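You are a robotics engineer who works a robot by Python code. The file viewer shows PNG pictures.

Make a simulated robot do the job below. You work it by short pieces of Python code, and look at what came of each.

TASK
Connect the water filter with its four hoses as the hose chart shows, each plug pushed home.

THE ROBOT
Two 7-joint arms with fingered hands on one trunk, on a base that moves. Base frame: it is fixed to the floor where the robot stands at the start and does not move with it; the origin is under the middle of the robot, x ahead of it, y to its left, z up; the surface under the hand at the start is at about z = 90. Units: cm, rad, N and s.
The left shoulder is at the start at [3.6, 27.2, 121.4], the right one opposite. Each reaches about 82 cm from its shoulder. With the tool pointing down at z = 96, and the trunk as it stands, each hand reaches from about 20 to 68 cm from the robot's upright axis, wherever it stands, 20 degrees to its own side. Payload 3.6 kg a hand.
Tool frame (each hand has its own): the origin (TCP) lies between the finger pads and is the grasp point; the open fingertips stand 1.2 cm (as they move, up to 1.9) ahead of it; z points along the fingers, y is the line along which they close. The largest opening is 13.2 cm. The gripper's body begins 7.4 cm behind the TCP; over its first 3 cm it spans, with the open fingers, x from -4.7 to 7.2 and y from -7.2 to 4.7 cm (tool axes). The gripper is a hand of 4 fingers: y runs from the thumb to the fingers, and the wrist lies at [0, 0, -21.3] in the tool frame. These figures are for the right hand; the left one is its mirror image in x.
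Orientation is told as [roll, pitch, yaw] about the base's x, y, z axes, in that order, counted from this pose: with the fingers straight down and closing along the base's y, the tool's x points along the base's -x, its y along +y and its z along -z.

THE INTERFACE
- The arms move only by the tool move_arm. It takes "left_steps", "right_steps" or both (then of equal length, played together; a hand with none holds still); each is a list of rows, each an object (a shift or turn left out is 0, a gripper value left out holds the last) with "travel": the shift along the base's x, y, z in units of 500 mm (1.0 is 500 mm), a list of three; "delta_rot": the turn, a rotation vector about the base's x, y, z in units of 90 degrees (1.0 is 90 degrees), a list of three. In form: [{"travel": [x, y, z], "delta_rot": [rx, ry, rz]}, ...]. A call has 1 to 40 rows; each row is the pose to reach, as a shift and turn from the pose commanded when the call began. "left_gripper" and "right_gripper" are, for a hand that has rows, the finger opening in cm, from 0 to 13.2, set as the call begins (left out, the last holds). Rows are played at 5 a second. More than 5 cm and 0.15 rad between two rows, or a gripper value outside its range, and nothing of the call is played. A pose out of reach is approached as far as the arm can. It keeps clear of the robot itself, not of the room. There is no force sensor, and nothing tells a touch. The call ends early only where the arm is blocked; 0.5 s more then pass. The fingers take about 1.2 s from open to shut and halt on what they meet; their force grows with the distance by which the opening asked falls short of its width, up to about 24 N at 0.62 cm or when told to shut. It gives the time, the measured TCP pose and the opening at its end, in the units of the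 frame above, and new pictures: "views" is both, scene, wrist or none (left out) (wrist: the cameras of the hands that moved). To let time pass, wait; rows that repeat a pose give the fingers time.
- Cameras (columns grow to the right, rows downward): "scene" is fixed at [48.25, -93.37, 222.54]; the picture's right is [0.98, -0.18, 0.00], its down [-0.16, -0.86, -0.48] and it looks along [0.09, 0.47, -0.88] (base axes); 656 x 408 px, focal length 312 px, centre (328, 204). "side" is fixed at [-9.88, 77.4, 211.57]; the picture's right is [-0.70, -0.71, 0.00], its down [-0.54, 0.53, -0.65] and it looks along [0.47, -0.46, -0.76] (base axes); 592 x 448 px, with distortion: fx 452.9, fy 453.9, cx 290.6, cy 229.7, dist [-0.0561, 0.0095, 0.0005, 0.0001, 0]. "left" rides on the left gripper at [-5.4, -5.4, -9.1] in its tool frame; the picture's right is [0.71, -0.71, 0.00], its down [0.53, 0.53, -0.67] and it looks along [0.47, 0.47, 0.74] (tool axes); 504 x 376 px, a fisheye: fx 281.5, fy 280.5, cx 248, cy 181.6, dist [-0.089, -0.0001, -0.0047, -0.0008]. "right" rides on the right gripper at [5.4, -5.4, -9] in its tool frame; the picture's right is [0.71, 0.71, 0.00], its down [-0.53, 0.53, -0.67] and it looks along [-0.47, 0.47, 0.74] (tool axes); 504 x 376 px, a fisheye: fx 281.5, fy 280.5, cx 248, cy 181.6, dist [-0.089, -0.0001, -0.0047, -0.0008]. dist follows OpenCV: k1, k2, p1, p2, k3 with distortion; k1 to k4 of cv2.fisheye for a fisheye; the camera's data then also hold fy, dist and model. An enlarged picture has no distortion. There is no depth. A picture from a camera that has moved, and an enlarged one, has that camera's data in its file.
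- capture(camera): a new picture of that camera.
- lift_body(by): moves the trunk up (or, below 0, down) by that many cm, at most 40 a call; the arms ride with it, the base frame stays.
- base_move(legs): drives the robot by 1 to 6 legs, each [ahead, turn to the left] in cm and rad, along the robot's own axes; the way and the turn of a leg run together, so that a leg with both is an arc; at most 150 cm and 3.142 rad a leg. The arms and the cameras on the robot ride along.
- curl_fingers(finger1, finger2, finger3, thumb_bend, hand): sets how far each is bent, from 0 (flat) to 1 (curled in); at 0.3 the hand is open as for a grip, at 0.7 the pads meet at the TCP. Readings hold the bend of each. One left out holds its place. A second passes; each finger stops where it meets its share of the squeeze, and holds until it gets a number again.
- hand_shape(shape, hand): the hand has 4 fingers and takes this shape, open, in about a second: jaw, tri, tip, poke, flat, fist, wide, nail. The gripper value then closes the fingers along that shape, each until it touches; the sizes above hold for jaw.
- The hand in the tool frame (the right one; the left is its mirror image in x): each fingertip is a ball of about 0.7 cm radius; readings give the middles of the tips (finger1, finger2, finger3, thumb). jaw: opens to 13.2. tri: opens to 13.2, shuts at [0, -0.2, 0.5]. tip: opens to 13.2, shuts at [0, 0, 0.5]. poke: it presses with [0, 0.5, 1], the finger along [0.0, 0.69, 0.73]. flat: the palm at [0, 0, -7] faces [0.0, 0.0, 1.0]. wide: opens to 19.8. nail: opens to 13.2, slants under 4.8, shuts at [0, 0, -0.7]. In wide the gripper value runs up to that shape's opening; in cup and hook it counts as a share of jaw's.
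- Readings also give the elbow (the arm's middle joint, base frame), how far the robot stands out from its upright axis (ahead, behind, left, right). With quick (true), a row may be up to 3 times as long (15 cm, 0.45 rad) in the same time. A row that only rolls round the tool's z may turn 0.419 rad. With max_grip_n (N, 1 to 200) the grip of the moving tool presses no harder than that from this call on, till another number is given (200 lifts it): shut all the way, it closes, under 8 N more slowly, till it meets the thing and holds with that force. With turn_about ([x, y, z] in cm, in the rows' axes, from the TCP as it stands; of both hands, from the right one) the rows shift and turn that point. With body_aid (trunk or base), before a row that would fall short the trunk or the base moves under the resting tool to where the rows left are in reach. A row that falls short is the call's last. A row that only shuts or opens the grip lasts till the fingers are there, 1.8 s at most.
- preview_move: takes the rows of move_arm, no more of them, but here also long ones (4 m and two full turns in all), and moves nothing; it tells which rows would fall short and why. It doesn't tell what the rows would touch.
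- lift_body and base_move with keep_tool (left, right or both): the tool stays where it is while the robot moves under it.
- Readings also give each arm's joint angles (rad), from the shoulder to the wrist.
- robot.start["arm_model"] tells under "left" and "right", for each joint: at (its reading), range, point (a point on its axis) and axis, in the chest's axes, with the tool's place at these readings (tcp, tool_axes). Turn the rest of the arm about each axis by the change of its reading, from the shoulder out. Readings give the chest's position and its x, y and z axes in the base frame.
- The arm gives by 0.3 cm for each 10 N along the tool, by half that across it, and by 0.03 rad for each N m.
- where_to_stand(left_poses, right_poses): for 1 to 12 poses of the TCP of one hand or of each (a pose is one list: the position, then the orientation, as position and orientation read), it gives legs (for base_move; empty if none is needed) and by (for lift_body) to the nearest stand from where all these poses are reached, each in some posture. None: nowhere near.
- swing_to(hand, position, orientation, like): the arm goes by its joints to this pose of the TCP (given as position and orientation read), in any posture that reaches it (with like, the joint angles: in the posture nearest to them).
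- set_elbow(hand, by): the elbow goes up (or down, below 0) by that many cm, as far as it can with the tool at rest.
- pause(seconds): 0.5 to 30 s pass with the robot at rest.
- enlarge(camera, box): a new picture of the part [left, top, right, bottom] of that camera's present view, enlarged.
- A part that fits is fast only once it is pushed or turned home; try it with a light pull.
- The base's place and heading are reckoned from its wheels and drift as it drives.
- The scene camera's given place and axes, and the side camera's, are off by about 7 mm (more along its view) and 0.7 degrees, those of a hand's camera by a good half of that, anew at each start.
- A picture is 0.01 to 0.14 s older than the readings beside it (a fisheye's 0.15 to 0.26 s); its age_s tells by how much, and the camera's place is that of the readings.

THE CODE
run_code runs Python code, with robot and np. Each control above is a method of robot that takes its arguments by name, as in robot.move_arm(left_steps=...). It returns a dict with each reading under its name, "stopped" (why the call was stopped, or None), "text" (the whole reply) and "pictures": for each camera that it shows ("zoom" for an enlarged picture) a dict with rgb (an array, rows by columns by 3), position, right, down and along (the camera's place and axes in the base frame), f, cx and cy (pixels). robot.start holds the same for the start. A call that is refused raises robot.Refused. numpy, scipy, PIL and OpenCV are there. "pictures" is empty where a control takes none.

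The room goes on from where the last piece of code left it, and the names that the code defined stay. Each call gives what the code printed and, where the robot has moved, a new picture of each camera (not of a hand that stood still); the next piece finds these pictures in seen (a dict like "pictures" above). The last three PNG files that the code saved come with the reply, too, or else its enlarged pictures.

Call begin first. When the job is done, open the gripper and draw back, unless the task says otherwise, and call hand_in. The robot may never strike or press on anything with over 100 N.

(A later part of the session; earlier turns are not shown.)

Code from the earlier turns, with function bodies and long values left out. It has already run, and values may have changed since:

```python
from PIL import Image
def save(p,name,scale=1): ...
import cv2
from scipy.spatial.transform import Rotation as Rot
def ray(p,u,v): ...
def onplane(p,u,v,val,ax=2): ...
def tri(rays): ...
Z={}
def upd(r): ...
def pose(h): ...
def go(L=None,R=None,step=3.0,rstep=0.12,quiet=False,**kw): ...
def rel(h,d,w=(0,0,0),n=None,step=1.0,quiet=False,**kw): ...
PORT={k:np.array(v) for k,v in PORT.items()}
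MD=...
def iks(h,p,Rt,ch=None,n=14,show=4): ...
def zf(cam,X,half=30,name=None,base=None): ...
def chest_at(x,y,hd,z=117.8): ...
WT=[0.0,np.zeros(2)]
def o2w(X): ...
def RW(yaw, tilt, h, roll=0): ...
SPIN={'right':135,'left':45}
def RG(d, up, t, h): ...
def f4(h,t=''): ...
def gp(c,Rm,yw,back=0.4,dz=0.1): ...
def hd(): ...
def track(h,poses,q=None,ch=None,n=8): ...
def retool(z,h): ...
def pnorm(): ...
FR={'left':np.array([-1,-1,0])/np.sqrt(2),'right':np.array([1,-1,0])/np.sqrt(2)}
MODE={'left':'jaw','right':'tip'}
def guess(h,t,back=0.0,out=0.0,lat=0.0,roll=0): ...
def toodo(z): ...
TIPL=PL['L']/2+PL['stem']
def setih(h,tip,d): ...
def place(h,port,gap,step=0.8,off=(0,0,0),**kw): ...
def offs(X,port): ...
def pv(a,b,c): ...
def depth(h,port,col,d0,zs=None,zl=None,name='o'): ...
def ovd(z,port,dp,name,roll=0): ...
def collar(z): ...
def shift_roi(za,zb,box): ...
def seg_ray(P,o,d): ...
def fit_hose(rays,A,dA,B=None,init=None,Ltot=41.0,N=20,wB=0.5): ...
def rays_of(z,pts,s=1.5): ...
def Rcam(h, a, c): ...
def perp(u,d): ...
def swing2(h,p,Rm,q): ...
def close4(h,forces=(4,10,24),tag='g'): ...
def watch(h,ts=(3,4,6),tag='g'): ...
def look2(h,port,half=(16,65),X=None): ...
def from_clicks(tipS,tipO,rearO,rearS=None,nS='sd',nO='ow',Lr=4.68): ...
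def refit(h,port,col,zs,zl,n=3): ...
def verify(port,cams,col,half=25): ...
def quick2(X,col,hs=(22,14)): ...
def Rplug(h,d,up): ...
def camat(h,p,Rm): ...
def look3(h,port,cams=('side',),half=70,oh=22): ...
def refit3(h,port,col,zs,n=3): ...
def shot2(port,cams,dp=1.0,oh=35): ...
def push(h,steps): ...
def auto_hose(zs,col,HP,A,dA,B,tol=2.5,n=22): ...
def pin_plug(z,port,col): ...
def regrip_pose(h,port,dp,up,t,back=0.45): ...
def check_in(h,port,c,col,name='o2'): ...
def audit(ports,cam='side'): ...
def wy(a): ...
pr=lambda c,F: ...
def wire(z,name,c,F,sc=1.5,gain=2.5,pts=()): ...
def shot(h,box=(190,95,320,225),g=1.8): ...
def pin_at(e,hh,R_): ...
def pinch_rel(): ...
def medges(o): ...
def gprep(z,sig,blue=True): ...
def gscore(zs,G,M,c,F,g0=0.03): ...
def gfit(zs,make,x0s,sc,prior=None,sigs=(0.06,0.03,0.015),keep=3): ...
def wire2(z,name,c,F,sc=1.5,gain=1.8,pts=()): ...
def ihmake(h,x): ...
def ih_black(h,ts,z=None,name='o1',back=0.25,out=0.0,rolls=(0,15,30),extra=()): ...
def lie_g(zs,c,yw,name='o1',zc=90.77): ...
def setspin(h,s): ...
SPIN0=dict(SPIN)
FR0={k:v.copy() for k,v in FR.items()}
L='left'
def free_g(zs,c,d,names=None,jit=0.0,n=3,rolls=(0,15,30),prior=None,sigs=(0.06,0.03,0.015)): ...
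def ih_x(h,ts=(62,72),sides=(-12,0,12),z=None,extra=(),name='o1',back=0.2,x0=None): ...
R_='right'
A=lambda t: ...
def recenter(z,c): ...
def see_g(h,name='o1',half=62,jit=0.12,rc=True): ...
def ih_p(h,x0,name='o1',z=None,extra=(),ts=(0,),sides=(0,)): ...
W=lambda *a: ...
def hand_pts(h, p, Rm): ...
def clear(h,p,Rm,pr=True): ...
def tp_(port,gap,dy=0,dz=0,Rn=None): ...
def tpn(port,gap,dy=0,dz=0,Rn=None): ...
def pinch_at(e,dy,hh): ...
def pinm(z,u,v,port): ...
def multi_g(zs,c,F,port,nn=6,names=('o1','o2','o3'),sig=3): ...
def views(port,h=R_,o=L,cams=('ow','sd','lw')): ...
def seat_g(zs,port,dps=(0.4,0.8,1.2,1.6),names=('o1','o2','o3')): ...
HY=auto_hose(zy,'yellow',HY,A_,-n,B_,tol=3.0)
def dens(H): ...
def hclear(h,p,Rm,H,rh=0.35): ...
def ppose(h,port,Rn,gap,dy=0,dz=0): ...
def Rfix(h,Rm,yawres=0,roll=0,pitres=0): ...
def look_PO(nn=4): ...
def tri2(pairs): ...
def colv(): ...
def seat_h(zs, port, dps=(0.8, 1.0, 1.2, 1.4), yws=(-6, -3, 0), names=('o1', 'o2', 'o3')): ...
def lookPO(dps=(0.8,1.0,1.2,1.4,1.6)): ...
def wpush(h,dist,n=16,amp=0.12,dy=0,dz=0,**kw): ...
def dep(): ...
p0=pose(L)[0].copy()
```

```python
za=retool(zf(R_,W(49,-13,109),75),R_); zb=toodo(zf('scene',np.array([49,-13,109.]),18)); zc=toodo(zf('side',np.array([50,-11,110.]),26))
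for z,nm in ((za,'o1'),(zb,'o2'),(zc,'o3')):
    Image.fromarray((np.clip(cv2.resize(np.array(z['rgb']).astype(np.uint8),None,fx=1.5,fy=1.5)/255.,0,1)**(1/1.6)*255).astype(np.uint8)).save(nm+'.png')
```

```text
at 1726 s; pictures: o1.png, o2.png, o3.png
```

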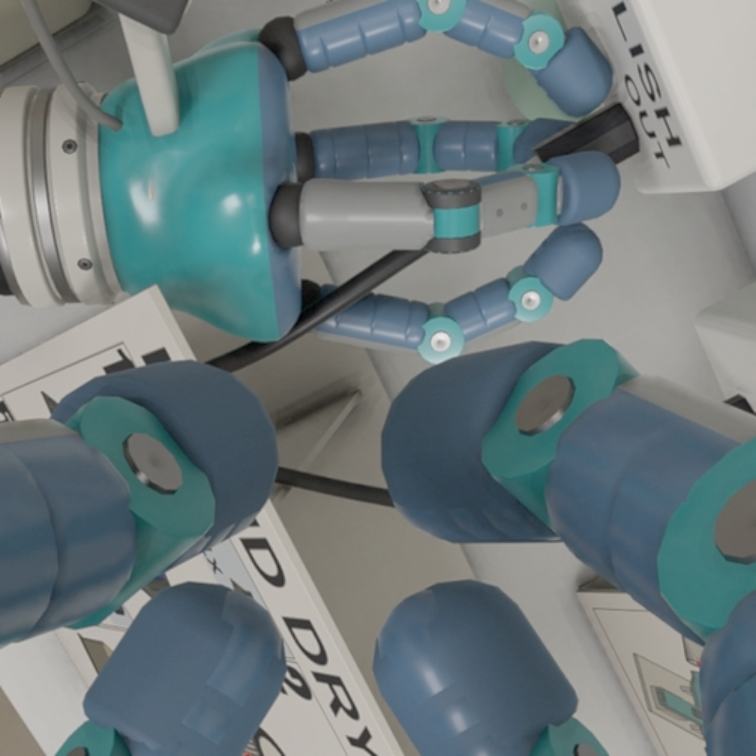

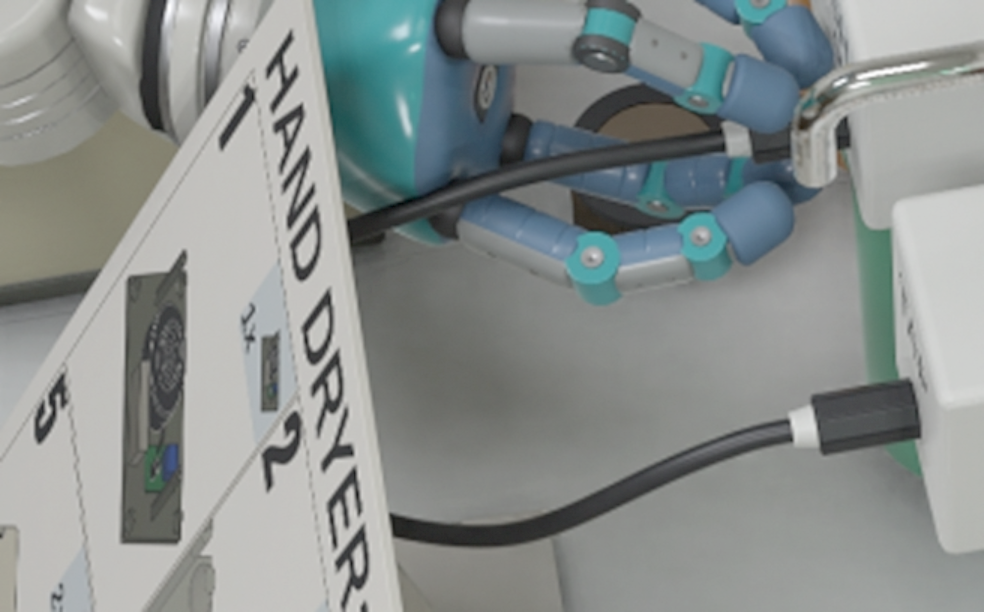

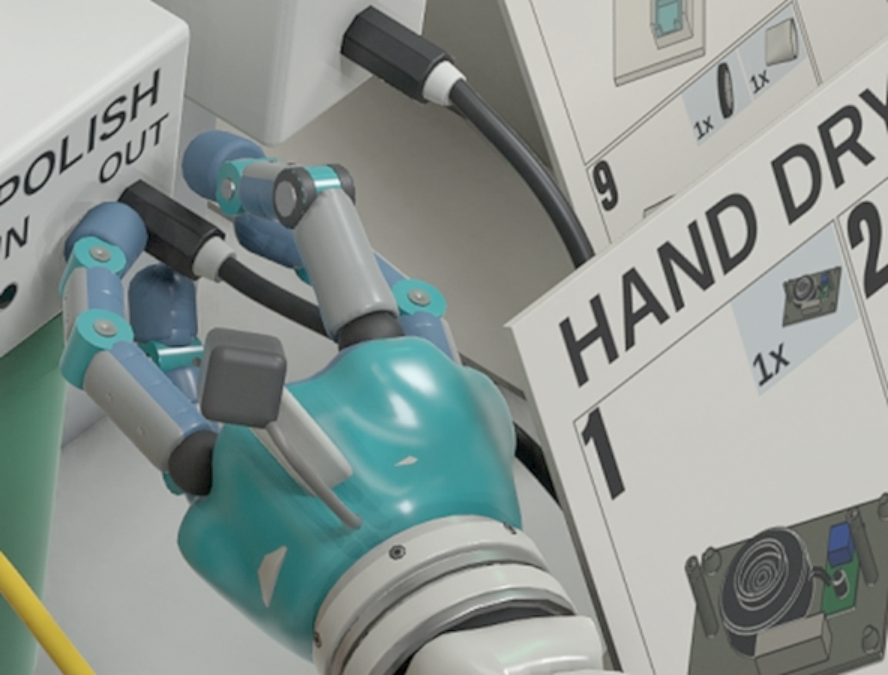

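```python
def trace(z1,pts,z2,poly):
    out=[]; P=np.array(poly,float); D=np.concatenate([P[:-1]*(1-t)+P[1:]*t for t in np.linspace(0,1,20)])
    for u,v in pts:
        r1=ray(z1,u/1.5,v/1.5); best=min(((tri([r1,ray(z2,a/1.5,b/1.5)])) for a,b in D),key=lambda o:o[1][0]); out.append(best[0])
    return np.array(out)
hb=trace(zb,[(720,143),(600,157),(500,180),(420,205),(360,226)],za,[(540,165),(420,250),(350,292),(280,335),(215,368)])
print(np.array([o2w(x) for x in hb]).round(1))
HB=np.r_[[PORT['PO']-0.8*pnorm()],[PORT['PO']-3.2*pnorm()],hb[1:]]
p,Rm=pose(L); a=Rm[:,2]
def Rr(roll,yaw=0,pit=0): return Rot.from_euler('z',yaw,degrees=True).as_matrix()@Rot.from_euler('y',pit,degrees=True).as_matrix()@Rot.from_rotvec(a*np.radians(roll)).as_matrix()@Rm
path=[(p-1.0*a+pv(0,0.1,0),Rr(15)),(p-2.0*a+pv(0,0.3,0),Rr(30)),(p-3.5*a+pv(0,1.0,0),Rr(30,2)),(p-4.0*a+pv(0,2.8,0),Rr(30,6)),(p-4.0*a+pv(0,3.2,1.5),Rr(30,8,8)),(p-4*a+pv(0,3.2,5),Rr(30,8,14)),(p-4*a+pv(0,3.2,12),Rr(30,8,14))]
for pp,Rn in path:
    clear(L,pp,Rn); print('   yellow %.2f black %.2f'%(hclear(L,pp,Rn,HY),hclear(L,pp,Rn,HB)))
q=track(L,path)
```

```text
[[ 55.5  -8.8 109.5]
 [ 52.3  -9.2 110.2]
 [ 49.7  -9.4 110.1]
 [ 47.5  -9.6 109.8]
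 [ 45.9  -9.6 109.3]]
left [ 55.5  -8.7 110. ] {'sign': np.float64(0.73), 'heads': np.float64(1.23), 'panel': np.float64(8.43), 'spout': 9}
   yellow 3.78 black -0.15
left [ 54.6  -8.1 110. ] {'sign': np.float64(0.82), 'heads': np.float64(2.27), 'panel': 9, 'spout': 9}
   yellow 3.90 black 0.26
left [ 53.2  -6.8 109.9] {'sign': np.float64(0.03), 'heads': np.float64(3.67), 'panel': 9, 'spout': 9}
   yellow 4.56 black 0.30
left [ 52.7  -4.8 109.9] {'sign': np.float64(0.98), 'heads': np.float64(4.2), 'panel': 9, 'spout': 9}
   yellow 3.27 black 1.94
left [ 52.7  -4.4 111.4] {'sign': np.float64(1.03), 'heads': np.float64(4.09), 'panel': 9, 'spout': 9}
   yellow 3.40 black 1.59
left [ 52.7  -4.4 114.9] {'sign': np.float64(0.85), 'heads': np.float64(4.07), 'panel': 9, 'spout': 9}
   yellow 3.90 black 2.78
left [ 52.7  -4.4 121.9] {'sign': np.float64(3.15), 'heads': np.float64(6.72), 'panel': 9, 'spout': 9}
   yellow 8.63 black 8.99
left [ 47.4  -8.9 110. ] [ 1.26 -0.   -1.35  0.99 -0.56 -0.86 -1.76] err 0.0 margin 0.33 elbow [ 16.  25. 116.] wrist [ 28.  -0. 109.]
left [ 46.5  -8.3 110. ] [ 1.31  0.04 -1.46  1.08 -0.48 -0.93 -1.97] err 0.0 margin 0.38 elbow [ 17.  26. 117.] wrist [ 27.   0. 109.]
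left [ 45.1  -7.  109.9] [ 1.3   0.08 -1.47  1.19 -0.46 -1.03 -2.  ] err 0.0 margin 0.43 elbow [ 17.  28. 117.] wrist [ 25.   1. 109.]
left [ 44.6  -5.  109.9] [ 1.28  0.11 -1.47  1.26 -0.44 -1.14 -2.04] err 0.0 margin 0.47 elbow [ 18.  29. 117.] wrist [ 24.   2. 109.]
left [ 44.6  -4.6 111.4] [ 1.34  0.15 -1.42  1.34 -0.21 -1.18 -2.11] err 0.0 margin 0.50 elbow [ 18.  29. 119.] wrist [ 24.   1. 113.]
left [ 44.6  -4.6 114.9] [ 1.47  0.2  -1.41  1.41  0.03 -1.19 -2.14] err 0.0 margin 0.53 elbow [ 19.  29. 123.] wrist [ 25.   1. 119.]
left [ 44.6  -4.6 121.9] [ 1.65  0.27 -1.42  1.45  0.22 -1.2  -2.14] err 0.0 margin 0.59 elbow [ 20.  30. 130.] wrist [ 25.   1. 126.]
at 1726 s; pictures: none, as the robot has not moved
```

```python
path=[(p-1.0*a+pv(0,0.25,-0.1),Rr(15)),(p-2.0*a+pv(0,0.6,-0.1),Rr(30)),(p-2.8*a+pv(0,1.5,0),Rr(30,0)),(p-3.2*a+pv(0,3.3,0),Rr(30,3)),(p-3.2*a+pv(0,3.7,1.5),Rr(30,4,8)),(p-3.2*a+pv(0,3.7,5),Rr(30,4,14)),(p-3.2*a+pv(0,3.7,12),Rr(30,4,14))]
for pp,Rn in path:
    c=clear(L,pp,Rn,pr=False); print('sign %.2f heads %.2f yellow %.2f black %.2f'%(c['sign'],c['heads'],hclear(L,pp,Rn,HY),hclear(L,pp,Rn,HB)))
go(L=path[0],step=0.3,rstep=0.06); go(L=path[1],step=0.3,rstep=0.06,left_gripper=3.4); go(L=path[2],step=0.3)
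def pics(X,ha=75,hb=18,hc=26,h=R_):
    za=retool(zf(h,W(*X),ha),h); zb=toodo(zf('scene',np.array(X,float),hb)); zc=toodo(zf('side',np.array(X,float),hc))
    for z,nm in ((za,'o1'),(zb,'o2'),(zc,'o3')):
        Image.fromarray((np.clip(cv2.resize(np.array(z['rgb']).astype(np.uint8),None,fx=1.5,fy=1.5)/255.,0,1)**(1/1.6)*255).astype(np.uint8)).save(nm+'.png')
    return za,zb,zc
_=pics((50,-9,110))
```

```text
sign 0.89 heads 1.23 yellow 3.71 black 0.03
sign 0.92 heads 2.27 yellow 3.71 black 0.11
sign 0.82 heads 3.00 yellow 3.31 black 0.50
sign 1.82 heads 3.42 yellow 2.55 black 2.11
sign 1.84 heads 3.28 yellow 2.65 black 2.13
sign 1.60 heads 3.28 yellow 3.18 black 3.21
sign 3.58 heads 6.19 yellow 8.43 black 9.23
left [ 47.52  -8.73 109.92] [-92.1, -28.1, 67.1] open 2.7 q [1.22, -0.0, -1.27, 1.0, -0.59, -0.82, -1.84] elb [16.0, 26.0, 115.0]
left [ 46.41  -7.99 109.91] [-93.4, -43.1, 68.5] open 3.43 q [1.24, 0.05, -1.36, 1.09, -0.55, -0.9, -2.05] elb [16.0, 27.0, 115.0]
left [ 45.73  -6.82 109.98] [-93.4, -43.3, 68.5] open 3.43 q [1.22, 0.1, -1.36, 1.18, -0.55, -0.93, -2.07] elb [17.0, 29.0, 115.0]
at 1731 s; pictures: scene, left, side, o1.png, o2.png, o3.png
```

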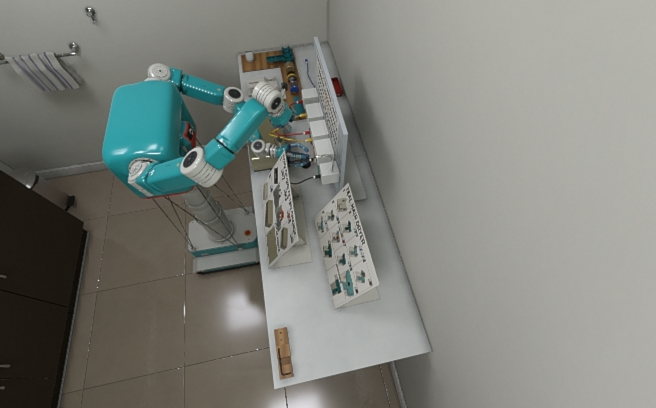

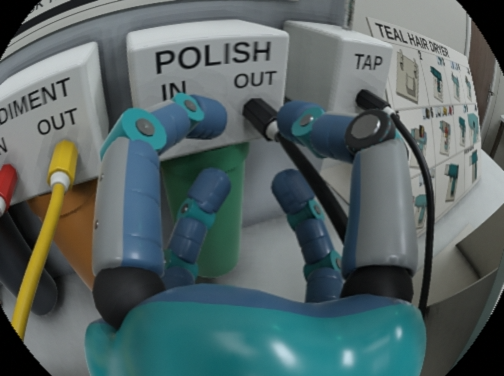

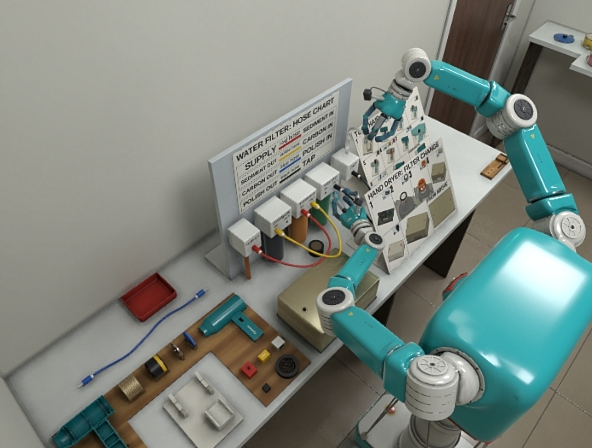

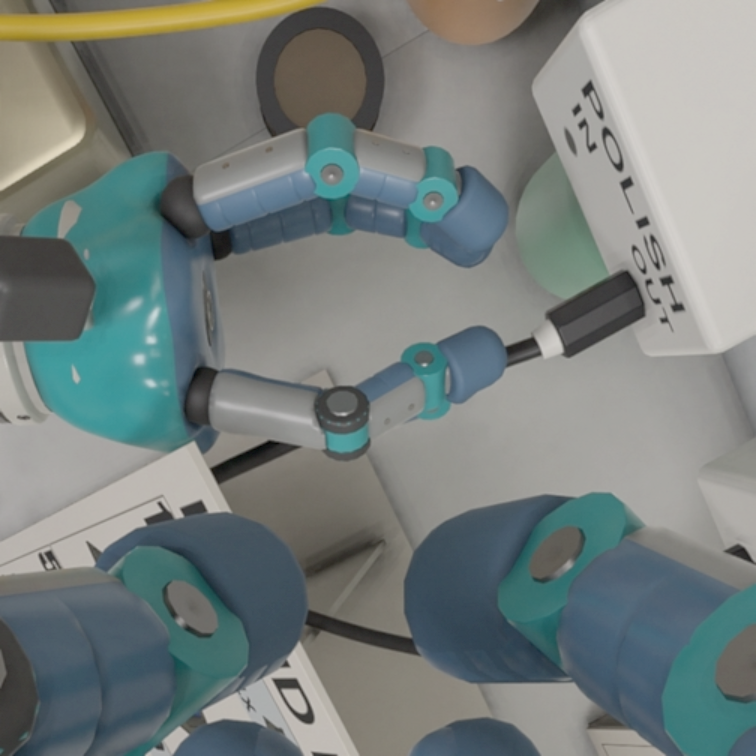

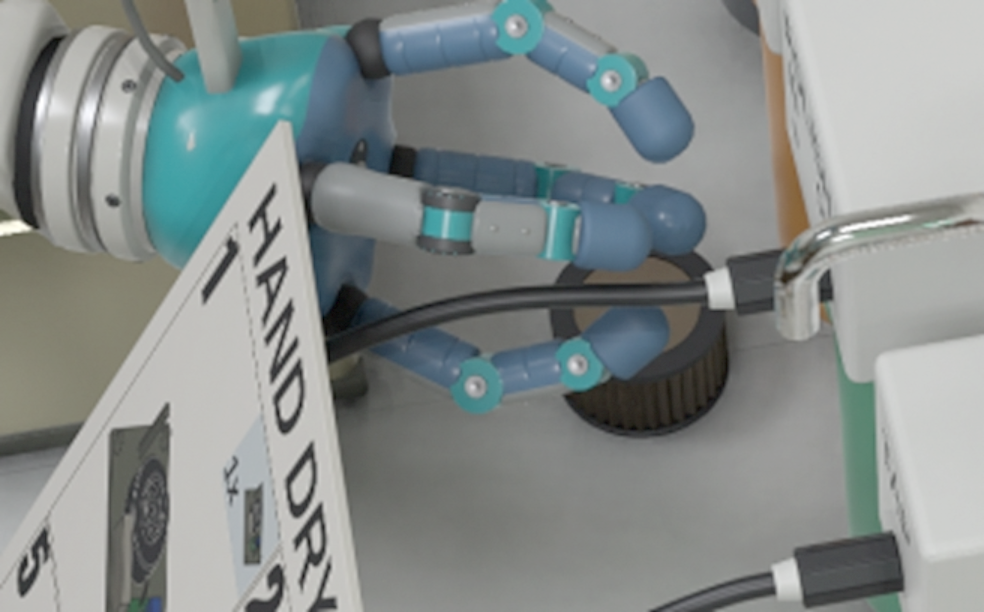

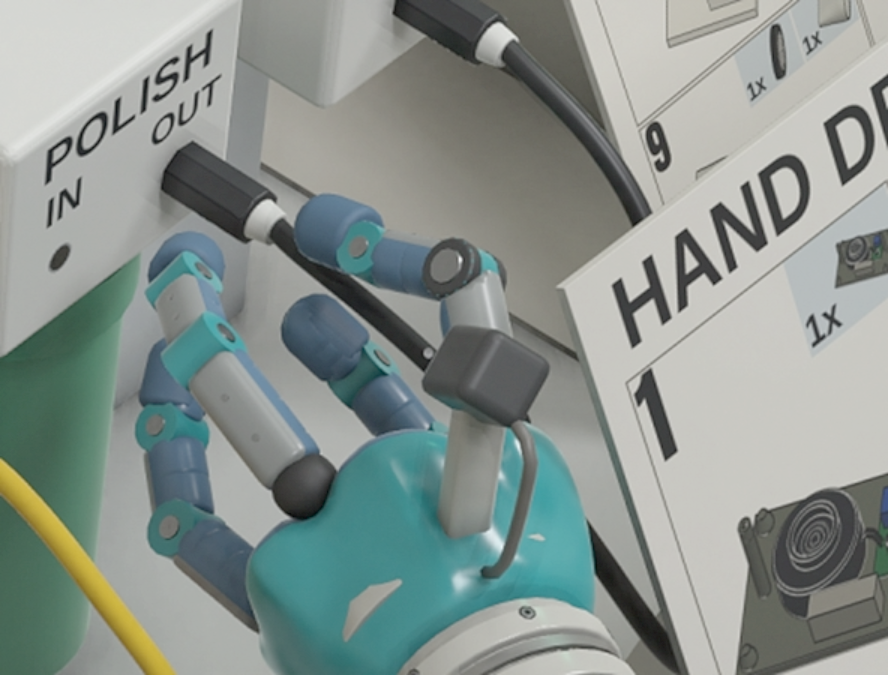

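```python
t3=(p-3.2*a+pv(0,3.9,0),Rr(30,4)); print(hclear(L,*t3,HY))
go(L=t3,step=0.4); rel(L,(0,0,0),n=3,left_gripper=1.0)
za,zb,zc=pics((50,-8,110))
```

```text
2.1488285168004166
left [ 45.46  -4.02 109.76] [-93.2, -42.6, 72.3] open 3.43 q [1.19, 0.14, -1.35, 1.27, -0.53, -1.03, -2.11] elb [17.0, 30.0, 114.0]
left [ 45.49  -4.03 109.79] [-93.2, -42.6, 72.2] open 0.91 q [1.19, 0.14, -1.35, 1.27, -0.53, -1.03, -2.11] elb [17.0, 30.0, 114.0]
at 1734 s; pictures: scene, left, side, o1.png, o2.png, o3.png
```

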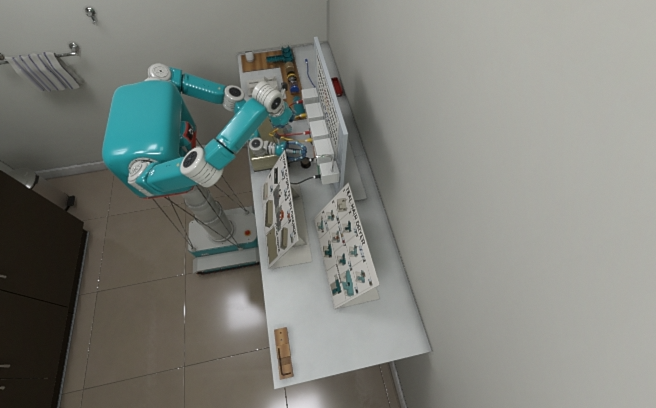

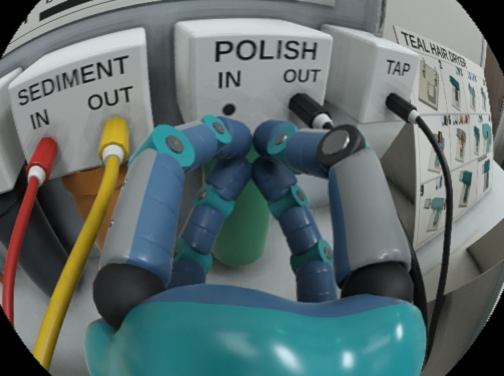

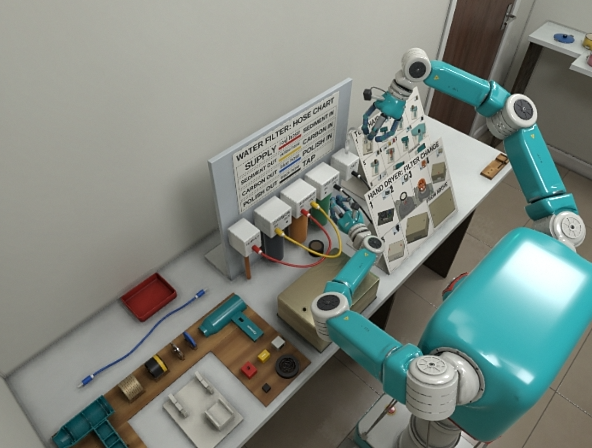

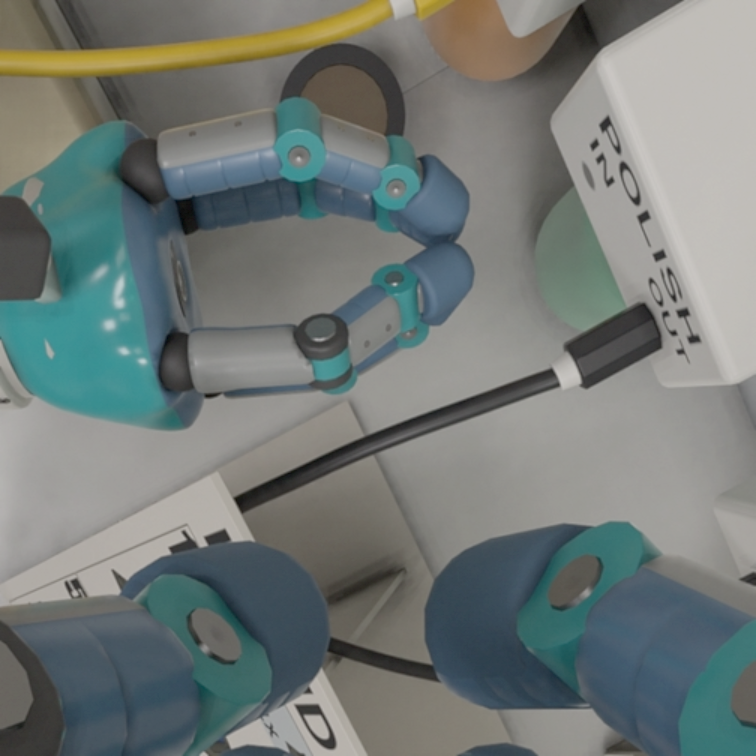

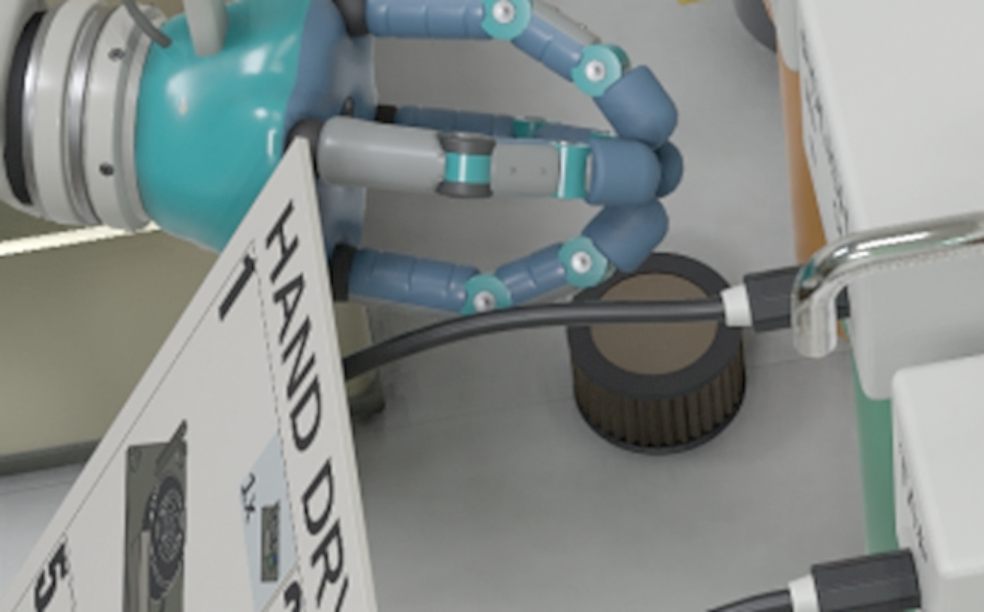

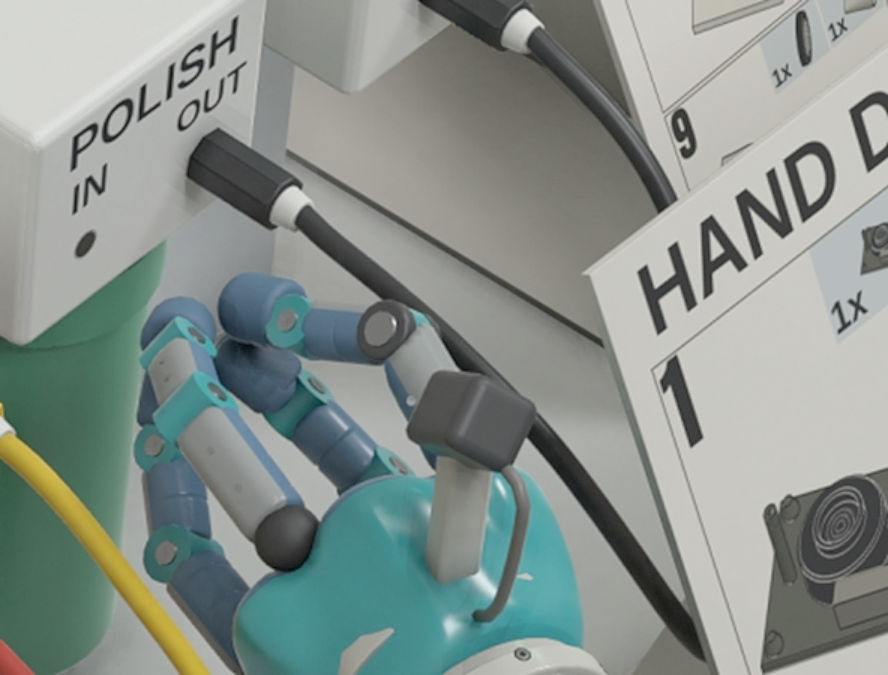

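```python
hb=trace(zb,[(720,308),(600,312),(500,322),(420,342),(350,368)],za,[(560,377),(450,412),(350,452),(290,480),(238,505)])
print(np.array([o2w(x) for x in hb]).round(1))
HB=np.r_[[PORT['PO']-0.8*pnorm()],[PORT['PO']-3.2*pnorm()],hb[1:]]
pr,Rr_=pose(R_); track(R_,[(pr+np.array([-3,-14,2]),Rr_)])
go(R=(pr+np.array([-3,-14,2]),Rr_))
p,Rm=pose(L); Ry=lambda d:Rot.from_euler('y',d,degrees=True).as_matrix()
for t in [(p+[0,0,1.5],Ry(8)@Rm),(p+[0,0,5],Ry(14)@Rm),(p+[0,0,13],Ry(14)@Rm)]:
    c=clear(L,*t,pr=False); print(c['sign'],hclear(L,*t,HY)); go(L=t,step=1.0)
```

```text
[[ 55.5  -8.8 109.8]
 [ 52.4  -8.3 109.7]
 [ 49.8  -8.1 109.5]
 [ 47.7  -8.  109. ]
 [ 45.7  -8.  108.3]]
right [ 36.9 -24.1 138. ] [ 2.05  1.19 -1.52  1.12 -0.91  1.63 -1.44] err 0.0 margin 0.35 elbow [  8. -39. 145.] wrist [ 33. -32. 157.]
right [ 36.72 -24.26 138.09] [-16.7, 17.8, -164.0] open 2.03 q [2.0, 1.2, -1.41, 1.13, -0.96, 1.67, -1.41] elb [8.0, -40.0, 144.0]
2.199128234722653 2.216480333049543
left [ 45.49  -3.93 111.27] [-83.1, -39.8, 65.7] open 0.92 q [1.24, 0.18, -1.29, 1.35, -0.29, -1.04, -2.24] elb [18.0, 31.0, 116.0]
1.9244789653547072 2.7746908669045194
left [ 45.4   -4.25 114.77] [-75.9, -37.2, 61.2] open 0.92 q [1.32, 0.21, -1.22, 1.41, -0.05, -1.08, -2.36] elb [18.0, 31.0, 120.0]
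4.739182599091528 9.062465995212216
left [ 45.43  -3.96 122.58] [-76.5, -36.8, 61.6] open 0.92 q [1.44, 0.26, -1.12, 1.47, 0.11, -1.14, -2.46] elb [19.0, 31.0, 124.0]
at 1740 s; pictures: scene, right, left, side
```

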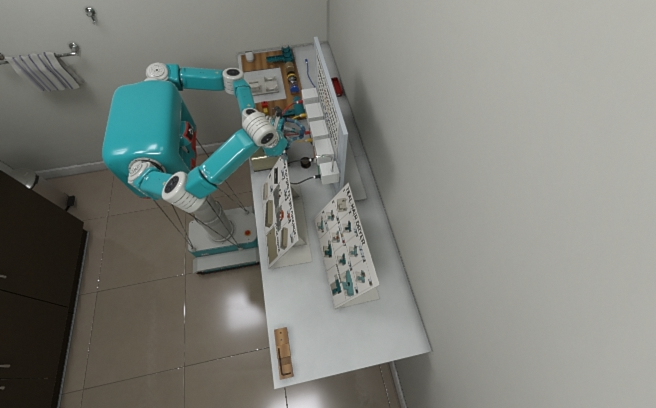

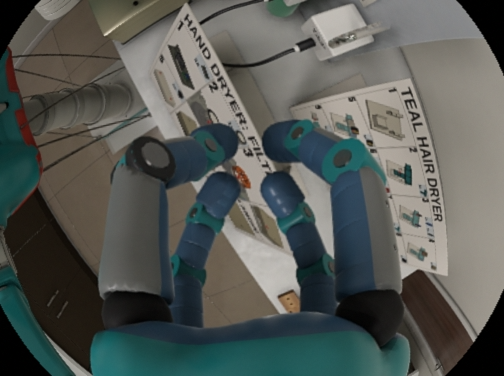

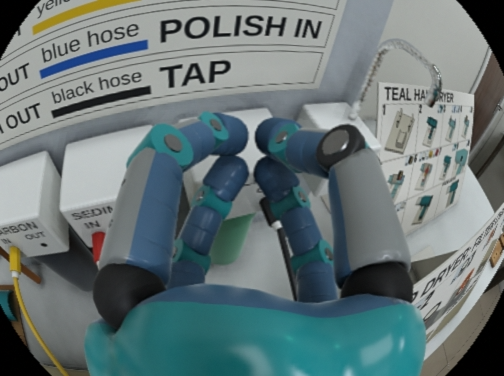

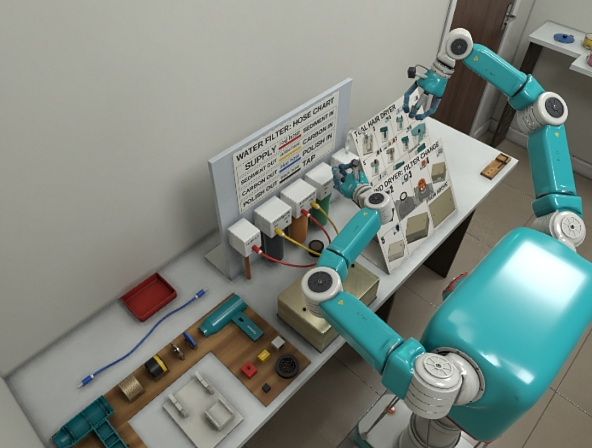

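```python
print(SPIN,SPIN0,FR,FR0,MODE,WT)
z=zf('side',np.array([50,6,108.]),40); save(z,'o1.png')
```

```text
{'right': 135, 'left': -45} {'right': 135, 'left': 45} {'left': array([-0.71,  0.71,  0.  ]), 'right': array([ 0.71, -0.71,  0.  ])} {'left': array([-0.71, -0.71,  0.  ]), 'right': array([ 0.71, -0.71,  0.  ])} {'left': 'jaw', 'right': 'jaw'} [np.float64(-0.017039781822016604), array([-7.99,  0.75])]
at 1740 s; pictures: o1.png
```

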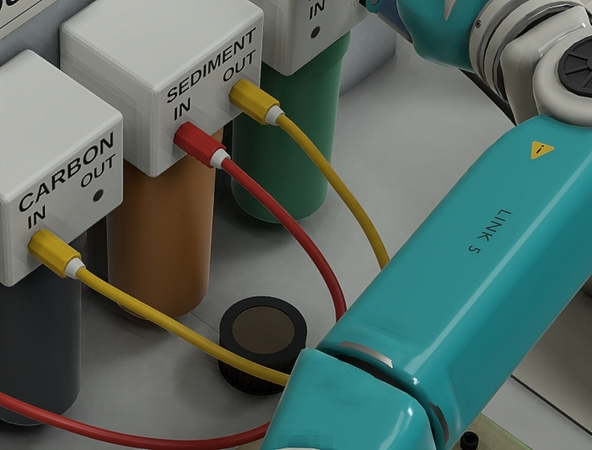

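```python
p,Rm=pose(L); t=(p+np.array([-6,22,10]),Rot.from_euler('z',20,degrees=True).as_matrix()@Ry(15)@Rm); track(L,[t]); go(L=t)
za=zf('side',np.array([66,42,92.]),45); save(za,'o1.png',1.5); zb=zf('scene',np.array([66,42,92.]),25); save(zb,'o2.png',1.5); zc=zf('side',np.array([62,70,92.]),90); save(zc,'o3.png',1.5)
```

```text
left [ 39.4  18.  132.6] [ 1.71  0.88 -1.13  1.99  0.79 -1.54 -2.27] err 0.0 margin 0.45 elbow [ 16.  47. 137.] wrist [ 20.  19. 142.]
left [ 39.45  17.88 132.61] [-61.6, -28.9, 73.0] open 0.92 q [1.46, 0.72, -0.79, 1.98, 0.61, -1.73, -2.51] elb [18.0, 45.0, 130.0]
at 1742 s; pictures: scene, left, side, o1.png, o2.png, o3.png
```

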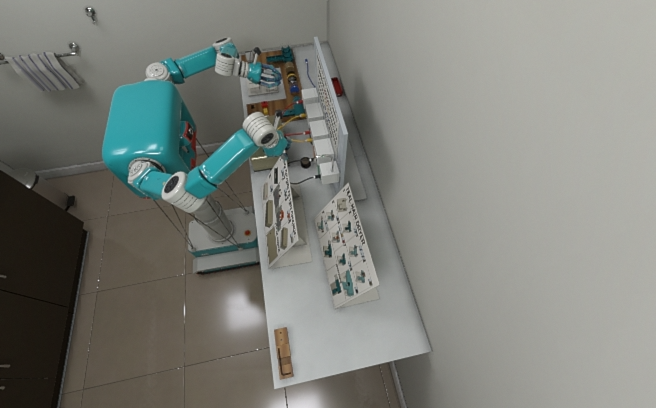

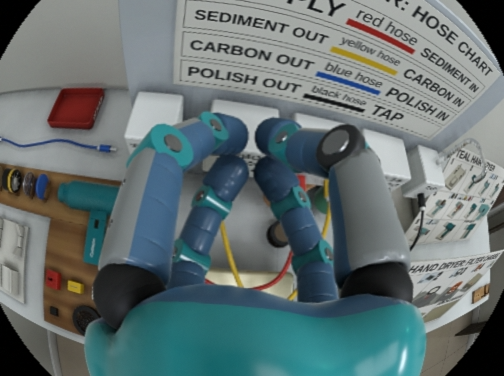

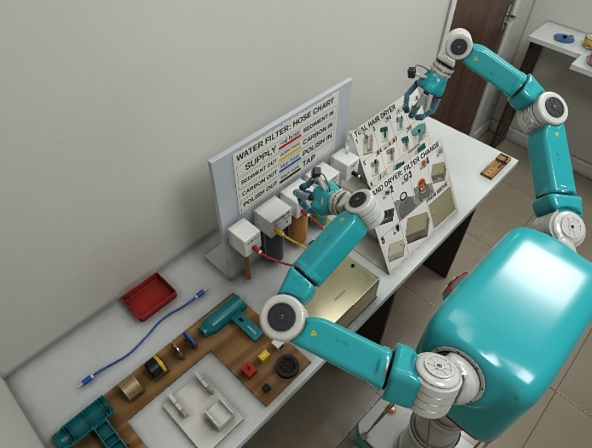

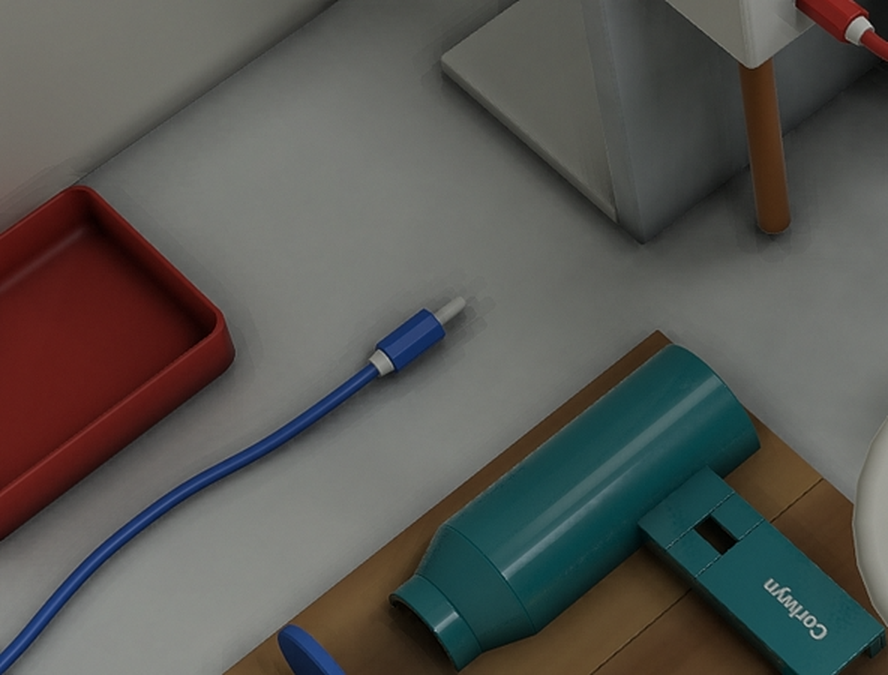

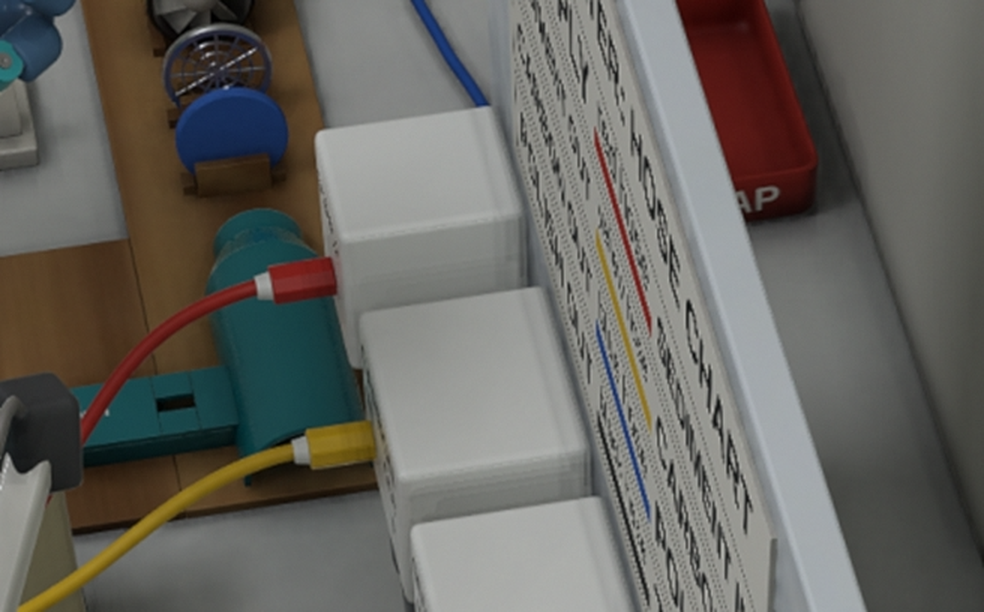

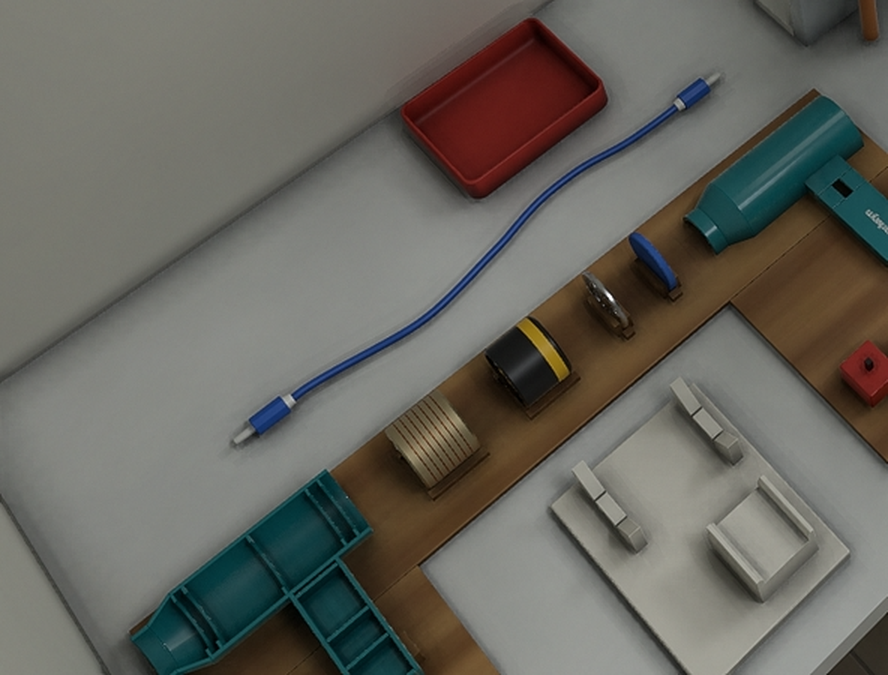

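```python
Z['blue0']=zc
for nm,(u,v),zz in [('panel corner',(642,243),90),('foot front',(617,222),90),('foot back',(442,70),90),('tray corner',(235,355),90.5),('board corner',(660,330),91),('dryer front',(680,347),96),('plug1',(412,340),90.77)]:
    print(nm,onplane(za,u/1.5,v/1.5,zz).round(1))
for nm,(u,v),zz in [('plug2',(270,415),90.77),('tray2',(478,197),90.5),('hose',(600,158),90.3),('hose',(530,210),90.3),('hose',(430,315),90.3),('shell',(325,472),93),('wall corner',(0,382),90),('left wall',(108,672),90),('blue disc',(635,236),96),('rotor',(440,395),96)]:
    print(nm,onplane(zc,u/1.5,v/1.5,zz).round(1))
print(np.array([o2w(x) for x in HY]).round(1))
setspin('left',45); n=pnorm()
for t in (60,66,72,78):
    out=[]
    for yw,ro in ((0,0),(0,15),(0,-15),(0,30)):
        Rn=RG(n,Rot.from_rotvec(n*np.radians(ro)).apply([0,0,1.]),t,L); ct,Ft=guess(L,t,0.35,0.05); pp=PORT['CO']-Rn@(ct+(TIPL-1.62)*Ft[:,0])
        out.append((ro,round(hclear(L,pp,Rn,HY),2)))
    print(t,out)
```

```text
panel corner [65.3 32.2 90. ]
foot front [67.  32.3 90. ]
foot back [79.2 32.7 90. ]
tray corner [72.6 48.5 90.5]
board corner [60.7 34.9 91. ]
dryer front [56.6 36.6 96. ]
plug1 [67.8 42.7 90.8]
plug2 [66.7 83.3 90.8]
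tray2 [72.2 61.8 90.5]
hose [68.4 52.3 90.3]
hose [68.3 59.3 90.3]
hose [65.8 70.2 90.3]
shell [58.6 82.3 93. ]
wall corner [84.2 97.1 90. ]
left wall [ 58.  100.1  90. ]
blue disc [56.9 55.5 96. ]
rotor [56.2 73.4 96. ]
[[ 57.2   2.2 109.9]
 [ 55.2   2.2 109.7]
 [ 53.2   2.6 109.7]
 [ 51.3   3.3 109.9]
 [ 49.4   4.  110.3]
 [ 47.5   4.5 110.9]
 [ 45.6   4.9 111.6]
 [ 43.6   5.4 112.2]
 [ 41.8   6.2 112.2]
 [ 40.4   7.5 111.6]
 [ 40.    9.2 110.5]
 [ 40.4  10.8 109.3]
 [ 41.5  12.3 108.4]
 [ 43.   13.6 107.9]
 [ 44.8  14.6 107.9]
 [ 46.6  15.4 108.1]
 [ 48.5  16.1 108.7]
 [ 50.4  16.7 109.2]
 [ 52.3  17.4 109.6]
 [ 54.2  17.9 110. ]
 [ 56.3  18.2 110.2]]
left 45 [-0.71 -0.71  0.  ]
60 [(0, np.float64(0.08)), (15, np.float64(0.28)), (-15, np.float64(-0.09)), (30, np.float64(0.82))]
66 [(0, np.float64(-0.1)), (15, np.float64(0.01)), (-15, np.float64(-0.27)), (30, np.float64(0.4))]
72 [(0, np.float64(-0.31)), (15, np.float64(-0.16)), (-15, np.float64(-0.45)), (30, np.float64(0.03))]
78 [(0, np.float64(-0.58)), (15, np.float64(-0.47)), (-15, np.float64(-0.91)), (30, np.float64(-0.3))]
at 1742 s; pictures: none, as the robot has not moved
```

```python
a=onplane(za,380/1.5,365/1.5,90.77); b=onplane(za,462/1.5,300/1.5,90.77); print('plug dir',np.degrees(np.arctan2(*(b-a)[[1,0]])))
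cB=np.array([67.8,42.7,90.77])
for (bx,by,bh,cz) in [(-2,50,28,114),(0,50,20,114),(-4,52,35,114),(0,50,28,122)]:
    ch=chest_at(bx,by,bh,cz); print('base',bx,by,bh,cz)
    for yw in (-76,104):
        Rp=RW(yw,0,R_); print('  yaw',yw); iks(R_,gp(cB,Rp,-90,0.3,0.05),Rp,ch,n=10,show=2)
print(MD[R_]['rng'].round(2).tolist()); print(MD[L]['rng'].round(2).tolist())
```

```text
plug dir -87.07381752137823
base -2 50 28 114
  yaw -76
   right [ 1.45  1.   -1.49  1.07 -1.38  1.39  0.58] margin 0.60 elbow [ 46.  24. 117.] wrist [ 68.  43. 113.]
   right [ 1.39  1.   -1.38  1.07  1.69 -1.44 -2.55] margin 0.43 elbow [ 46.  24. 116.] wrist [ 68.  43. 113.]
  yaw 104
   right [ 1.44  1.   -1.47  1.07 -1.4   1.4  -2.56] margin 0.43 elbow [ 46.  24. 117.] wrist [ 68.  43. 113.]
   right [ 1.66  0.01  1.94  1.07 -1.57 -1.49 -0.52] margin 0.39 elbow [ 39.  48. 115.] wrist [ 68.  43. 113.]
base 0 50 20 114
  yaw -76
   right [ 1.51  0.77 -1.52  0.91 -1.37  1.4   0.53] margin 0.58 elbow [ 45.  25. 117.] wrist [ 68.  43. 113.]
   right [ 1.46  0.76 -1.39  0.91  1.67 -1.46 -2.6 ] margin 0.38 elbow [ 45.  25. 116.] wrist [ 68.  43. 113.]
  yaw 104
   right [ 1.51  0.76 -1.49  0.91 -1.39  1.41 -2.61] margin 0.38 elbow [ 45.  25. 117.] wrist [ 68.  43. 113.]
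   right [ 1.68 -0.08  1.92  0.91 -1.56 -1.51 -0.41] margin 0.30 elbow [ 39.  45. 115.] wrist [ 68.  43. 113.]
base -4 52 35 114
  yaw -76
   right [ 1.45  1.24 -1.63  1.19 -1.28  1.3   0.55] margin 0.69 elbow [ 46.  25. 119.] wrist [ 68.  43. 113.]
   right [ 1.65  0.16  1.99  1.18  1.53  1.46 -0.66] margin 0.53 elbow [ 40.  52. 116.] wrist [ 68.  43. 113.]
  yaw 104
   right [ 1.63  0.15  1.95  1.18 -1.58 -1.48 -0.66] margin 0.50 elbow [ 40.  52. 115.] wrist [ 68.  43. 113.]
   right [ 1.32  1.24 -1.39  1.19 -1.41  1.39 -2.57] margin 0.41 elbow [ 46.  24. 117.] wrist [ 68.  43. 113.]
base 0 50 28 122
  yaw -76
   right [ 1.23  0.94 -1.36  1.1  -1.54  1.32  0.64] margin 0.67 elbow [ 48.  23. 120.] wrist [ 68.  43. 113.]
   right [ 1.19  0.93 -1.29  1.1   1.55 -1.35 -2.5 ] margin 0.48 elbow [ 48.  23. 119.] wrist [ 68.  43. 113.]
  yaw 104
   right [ 1.25  0.94 -1.41  1.1  -1.5   1.29 -2.51] margin 0.48 elbow [ 48.  23. 120.] wrist [ 68.  43. 113.]
   right [ 1.5  -0.07  1.92  1.1  -1.45 -1.4  -0.53] margin 0.31 elbow [ 40.  48. 118.] wrist [ 68.  43. 113.]
[[-1.15, 2.97], [-0.4, 2.57], [-2.57, 2.57], [0.03, 2.51], [-2.86, 2.86], [-2.01, 2.01], [-3.0, 3.0]]
[[-1.15, 2.97], [-0.4, 2.57], [-2.57, 2.57], [0.03, 2.51], [-2.86, 2.86], [-2.01, 2.01], [-3.0, 3.0]]
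at 1742 s; pictures: none, as the robot has not moved
```

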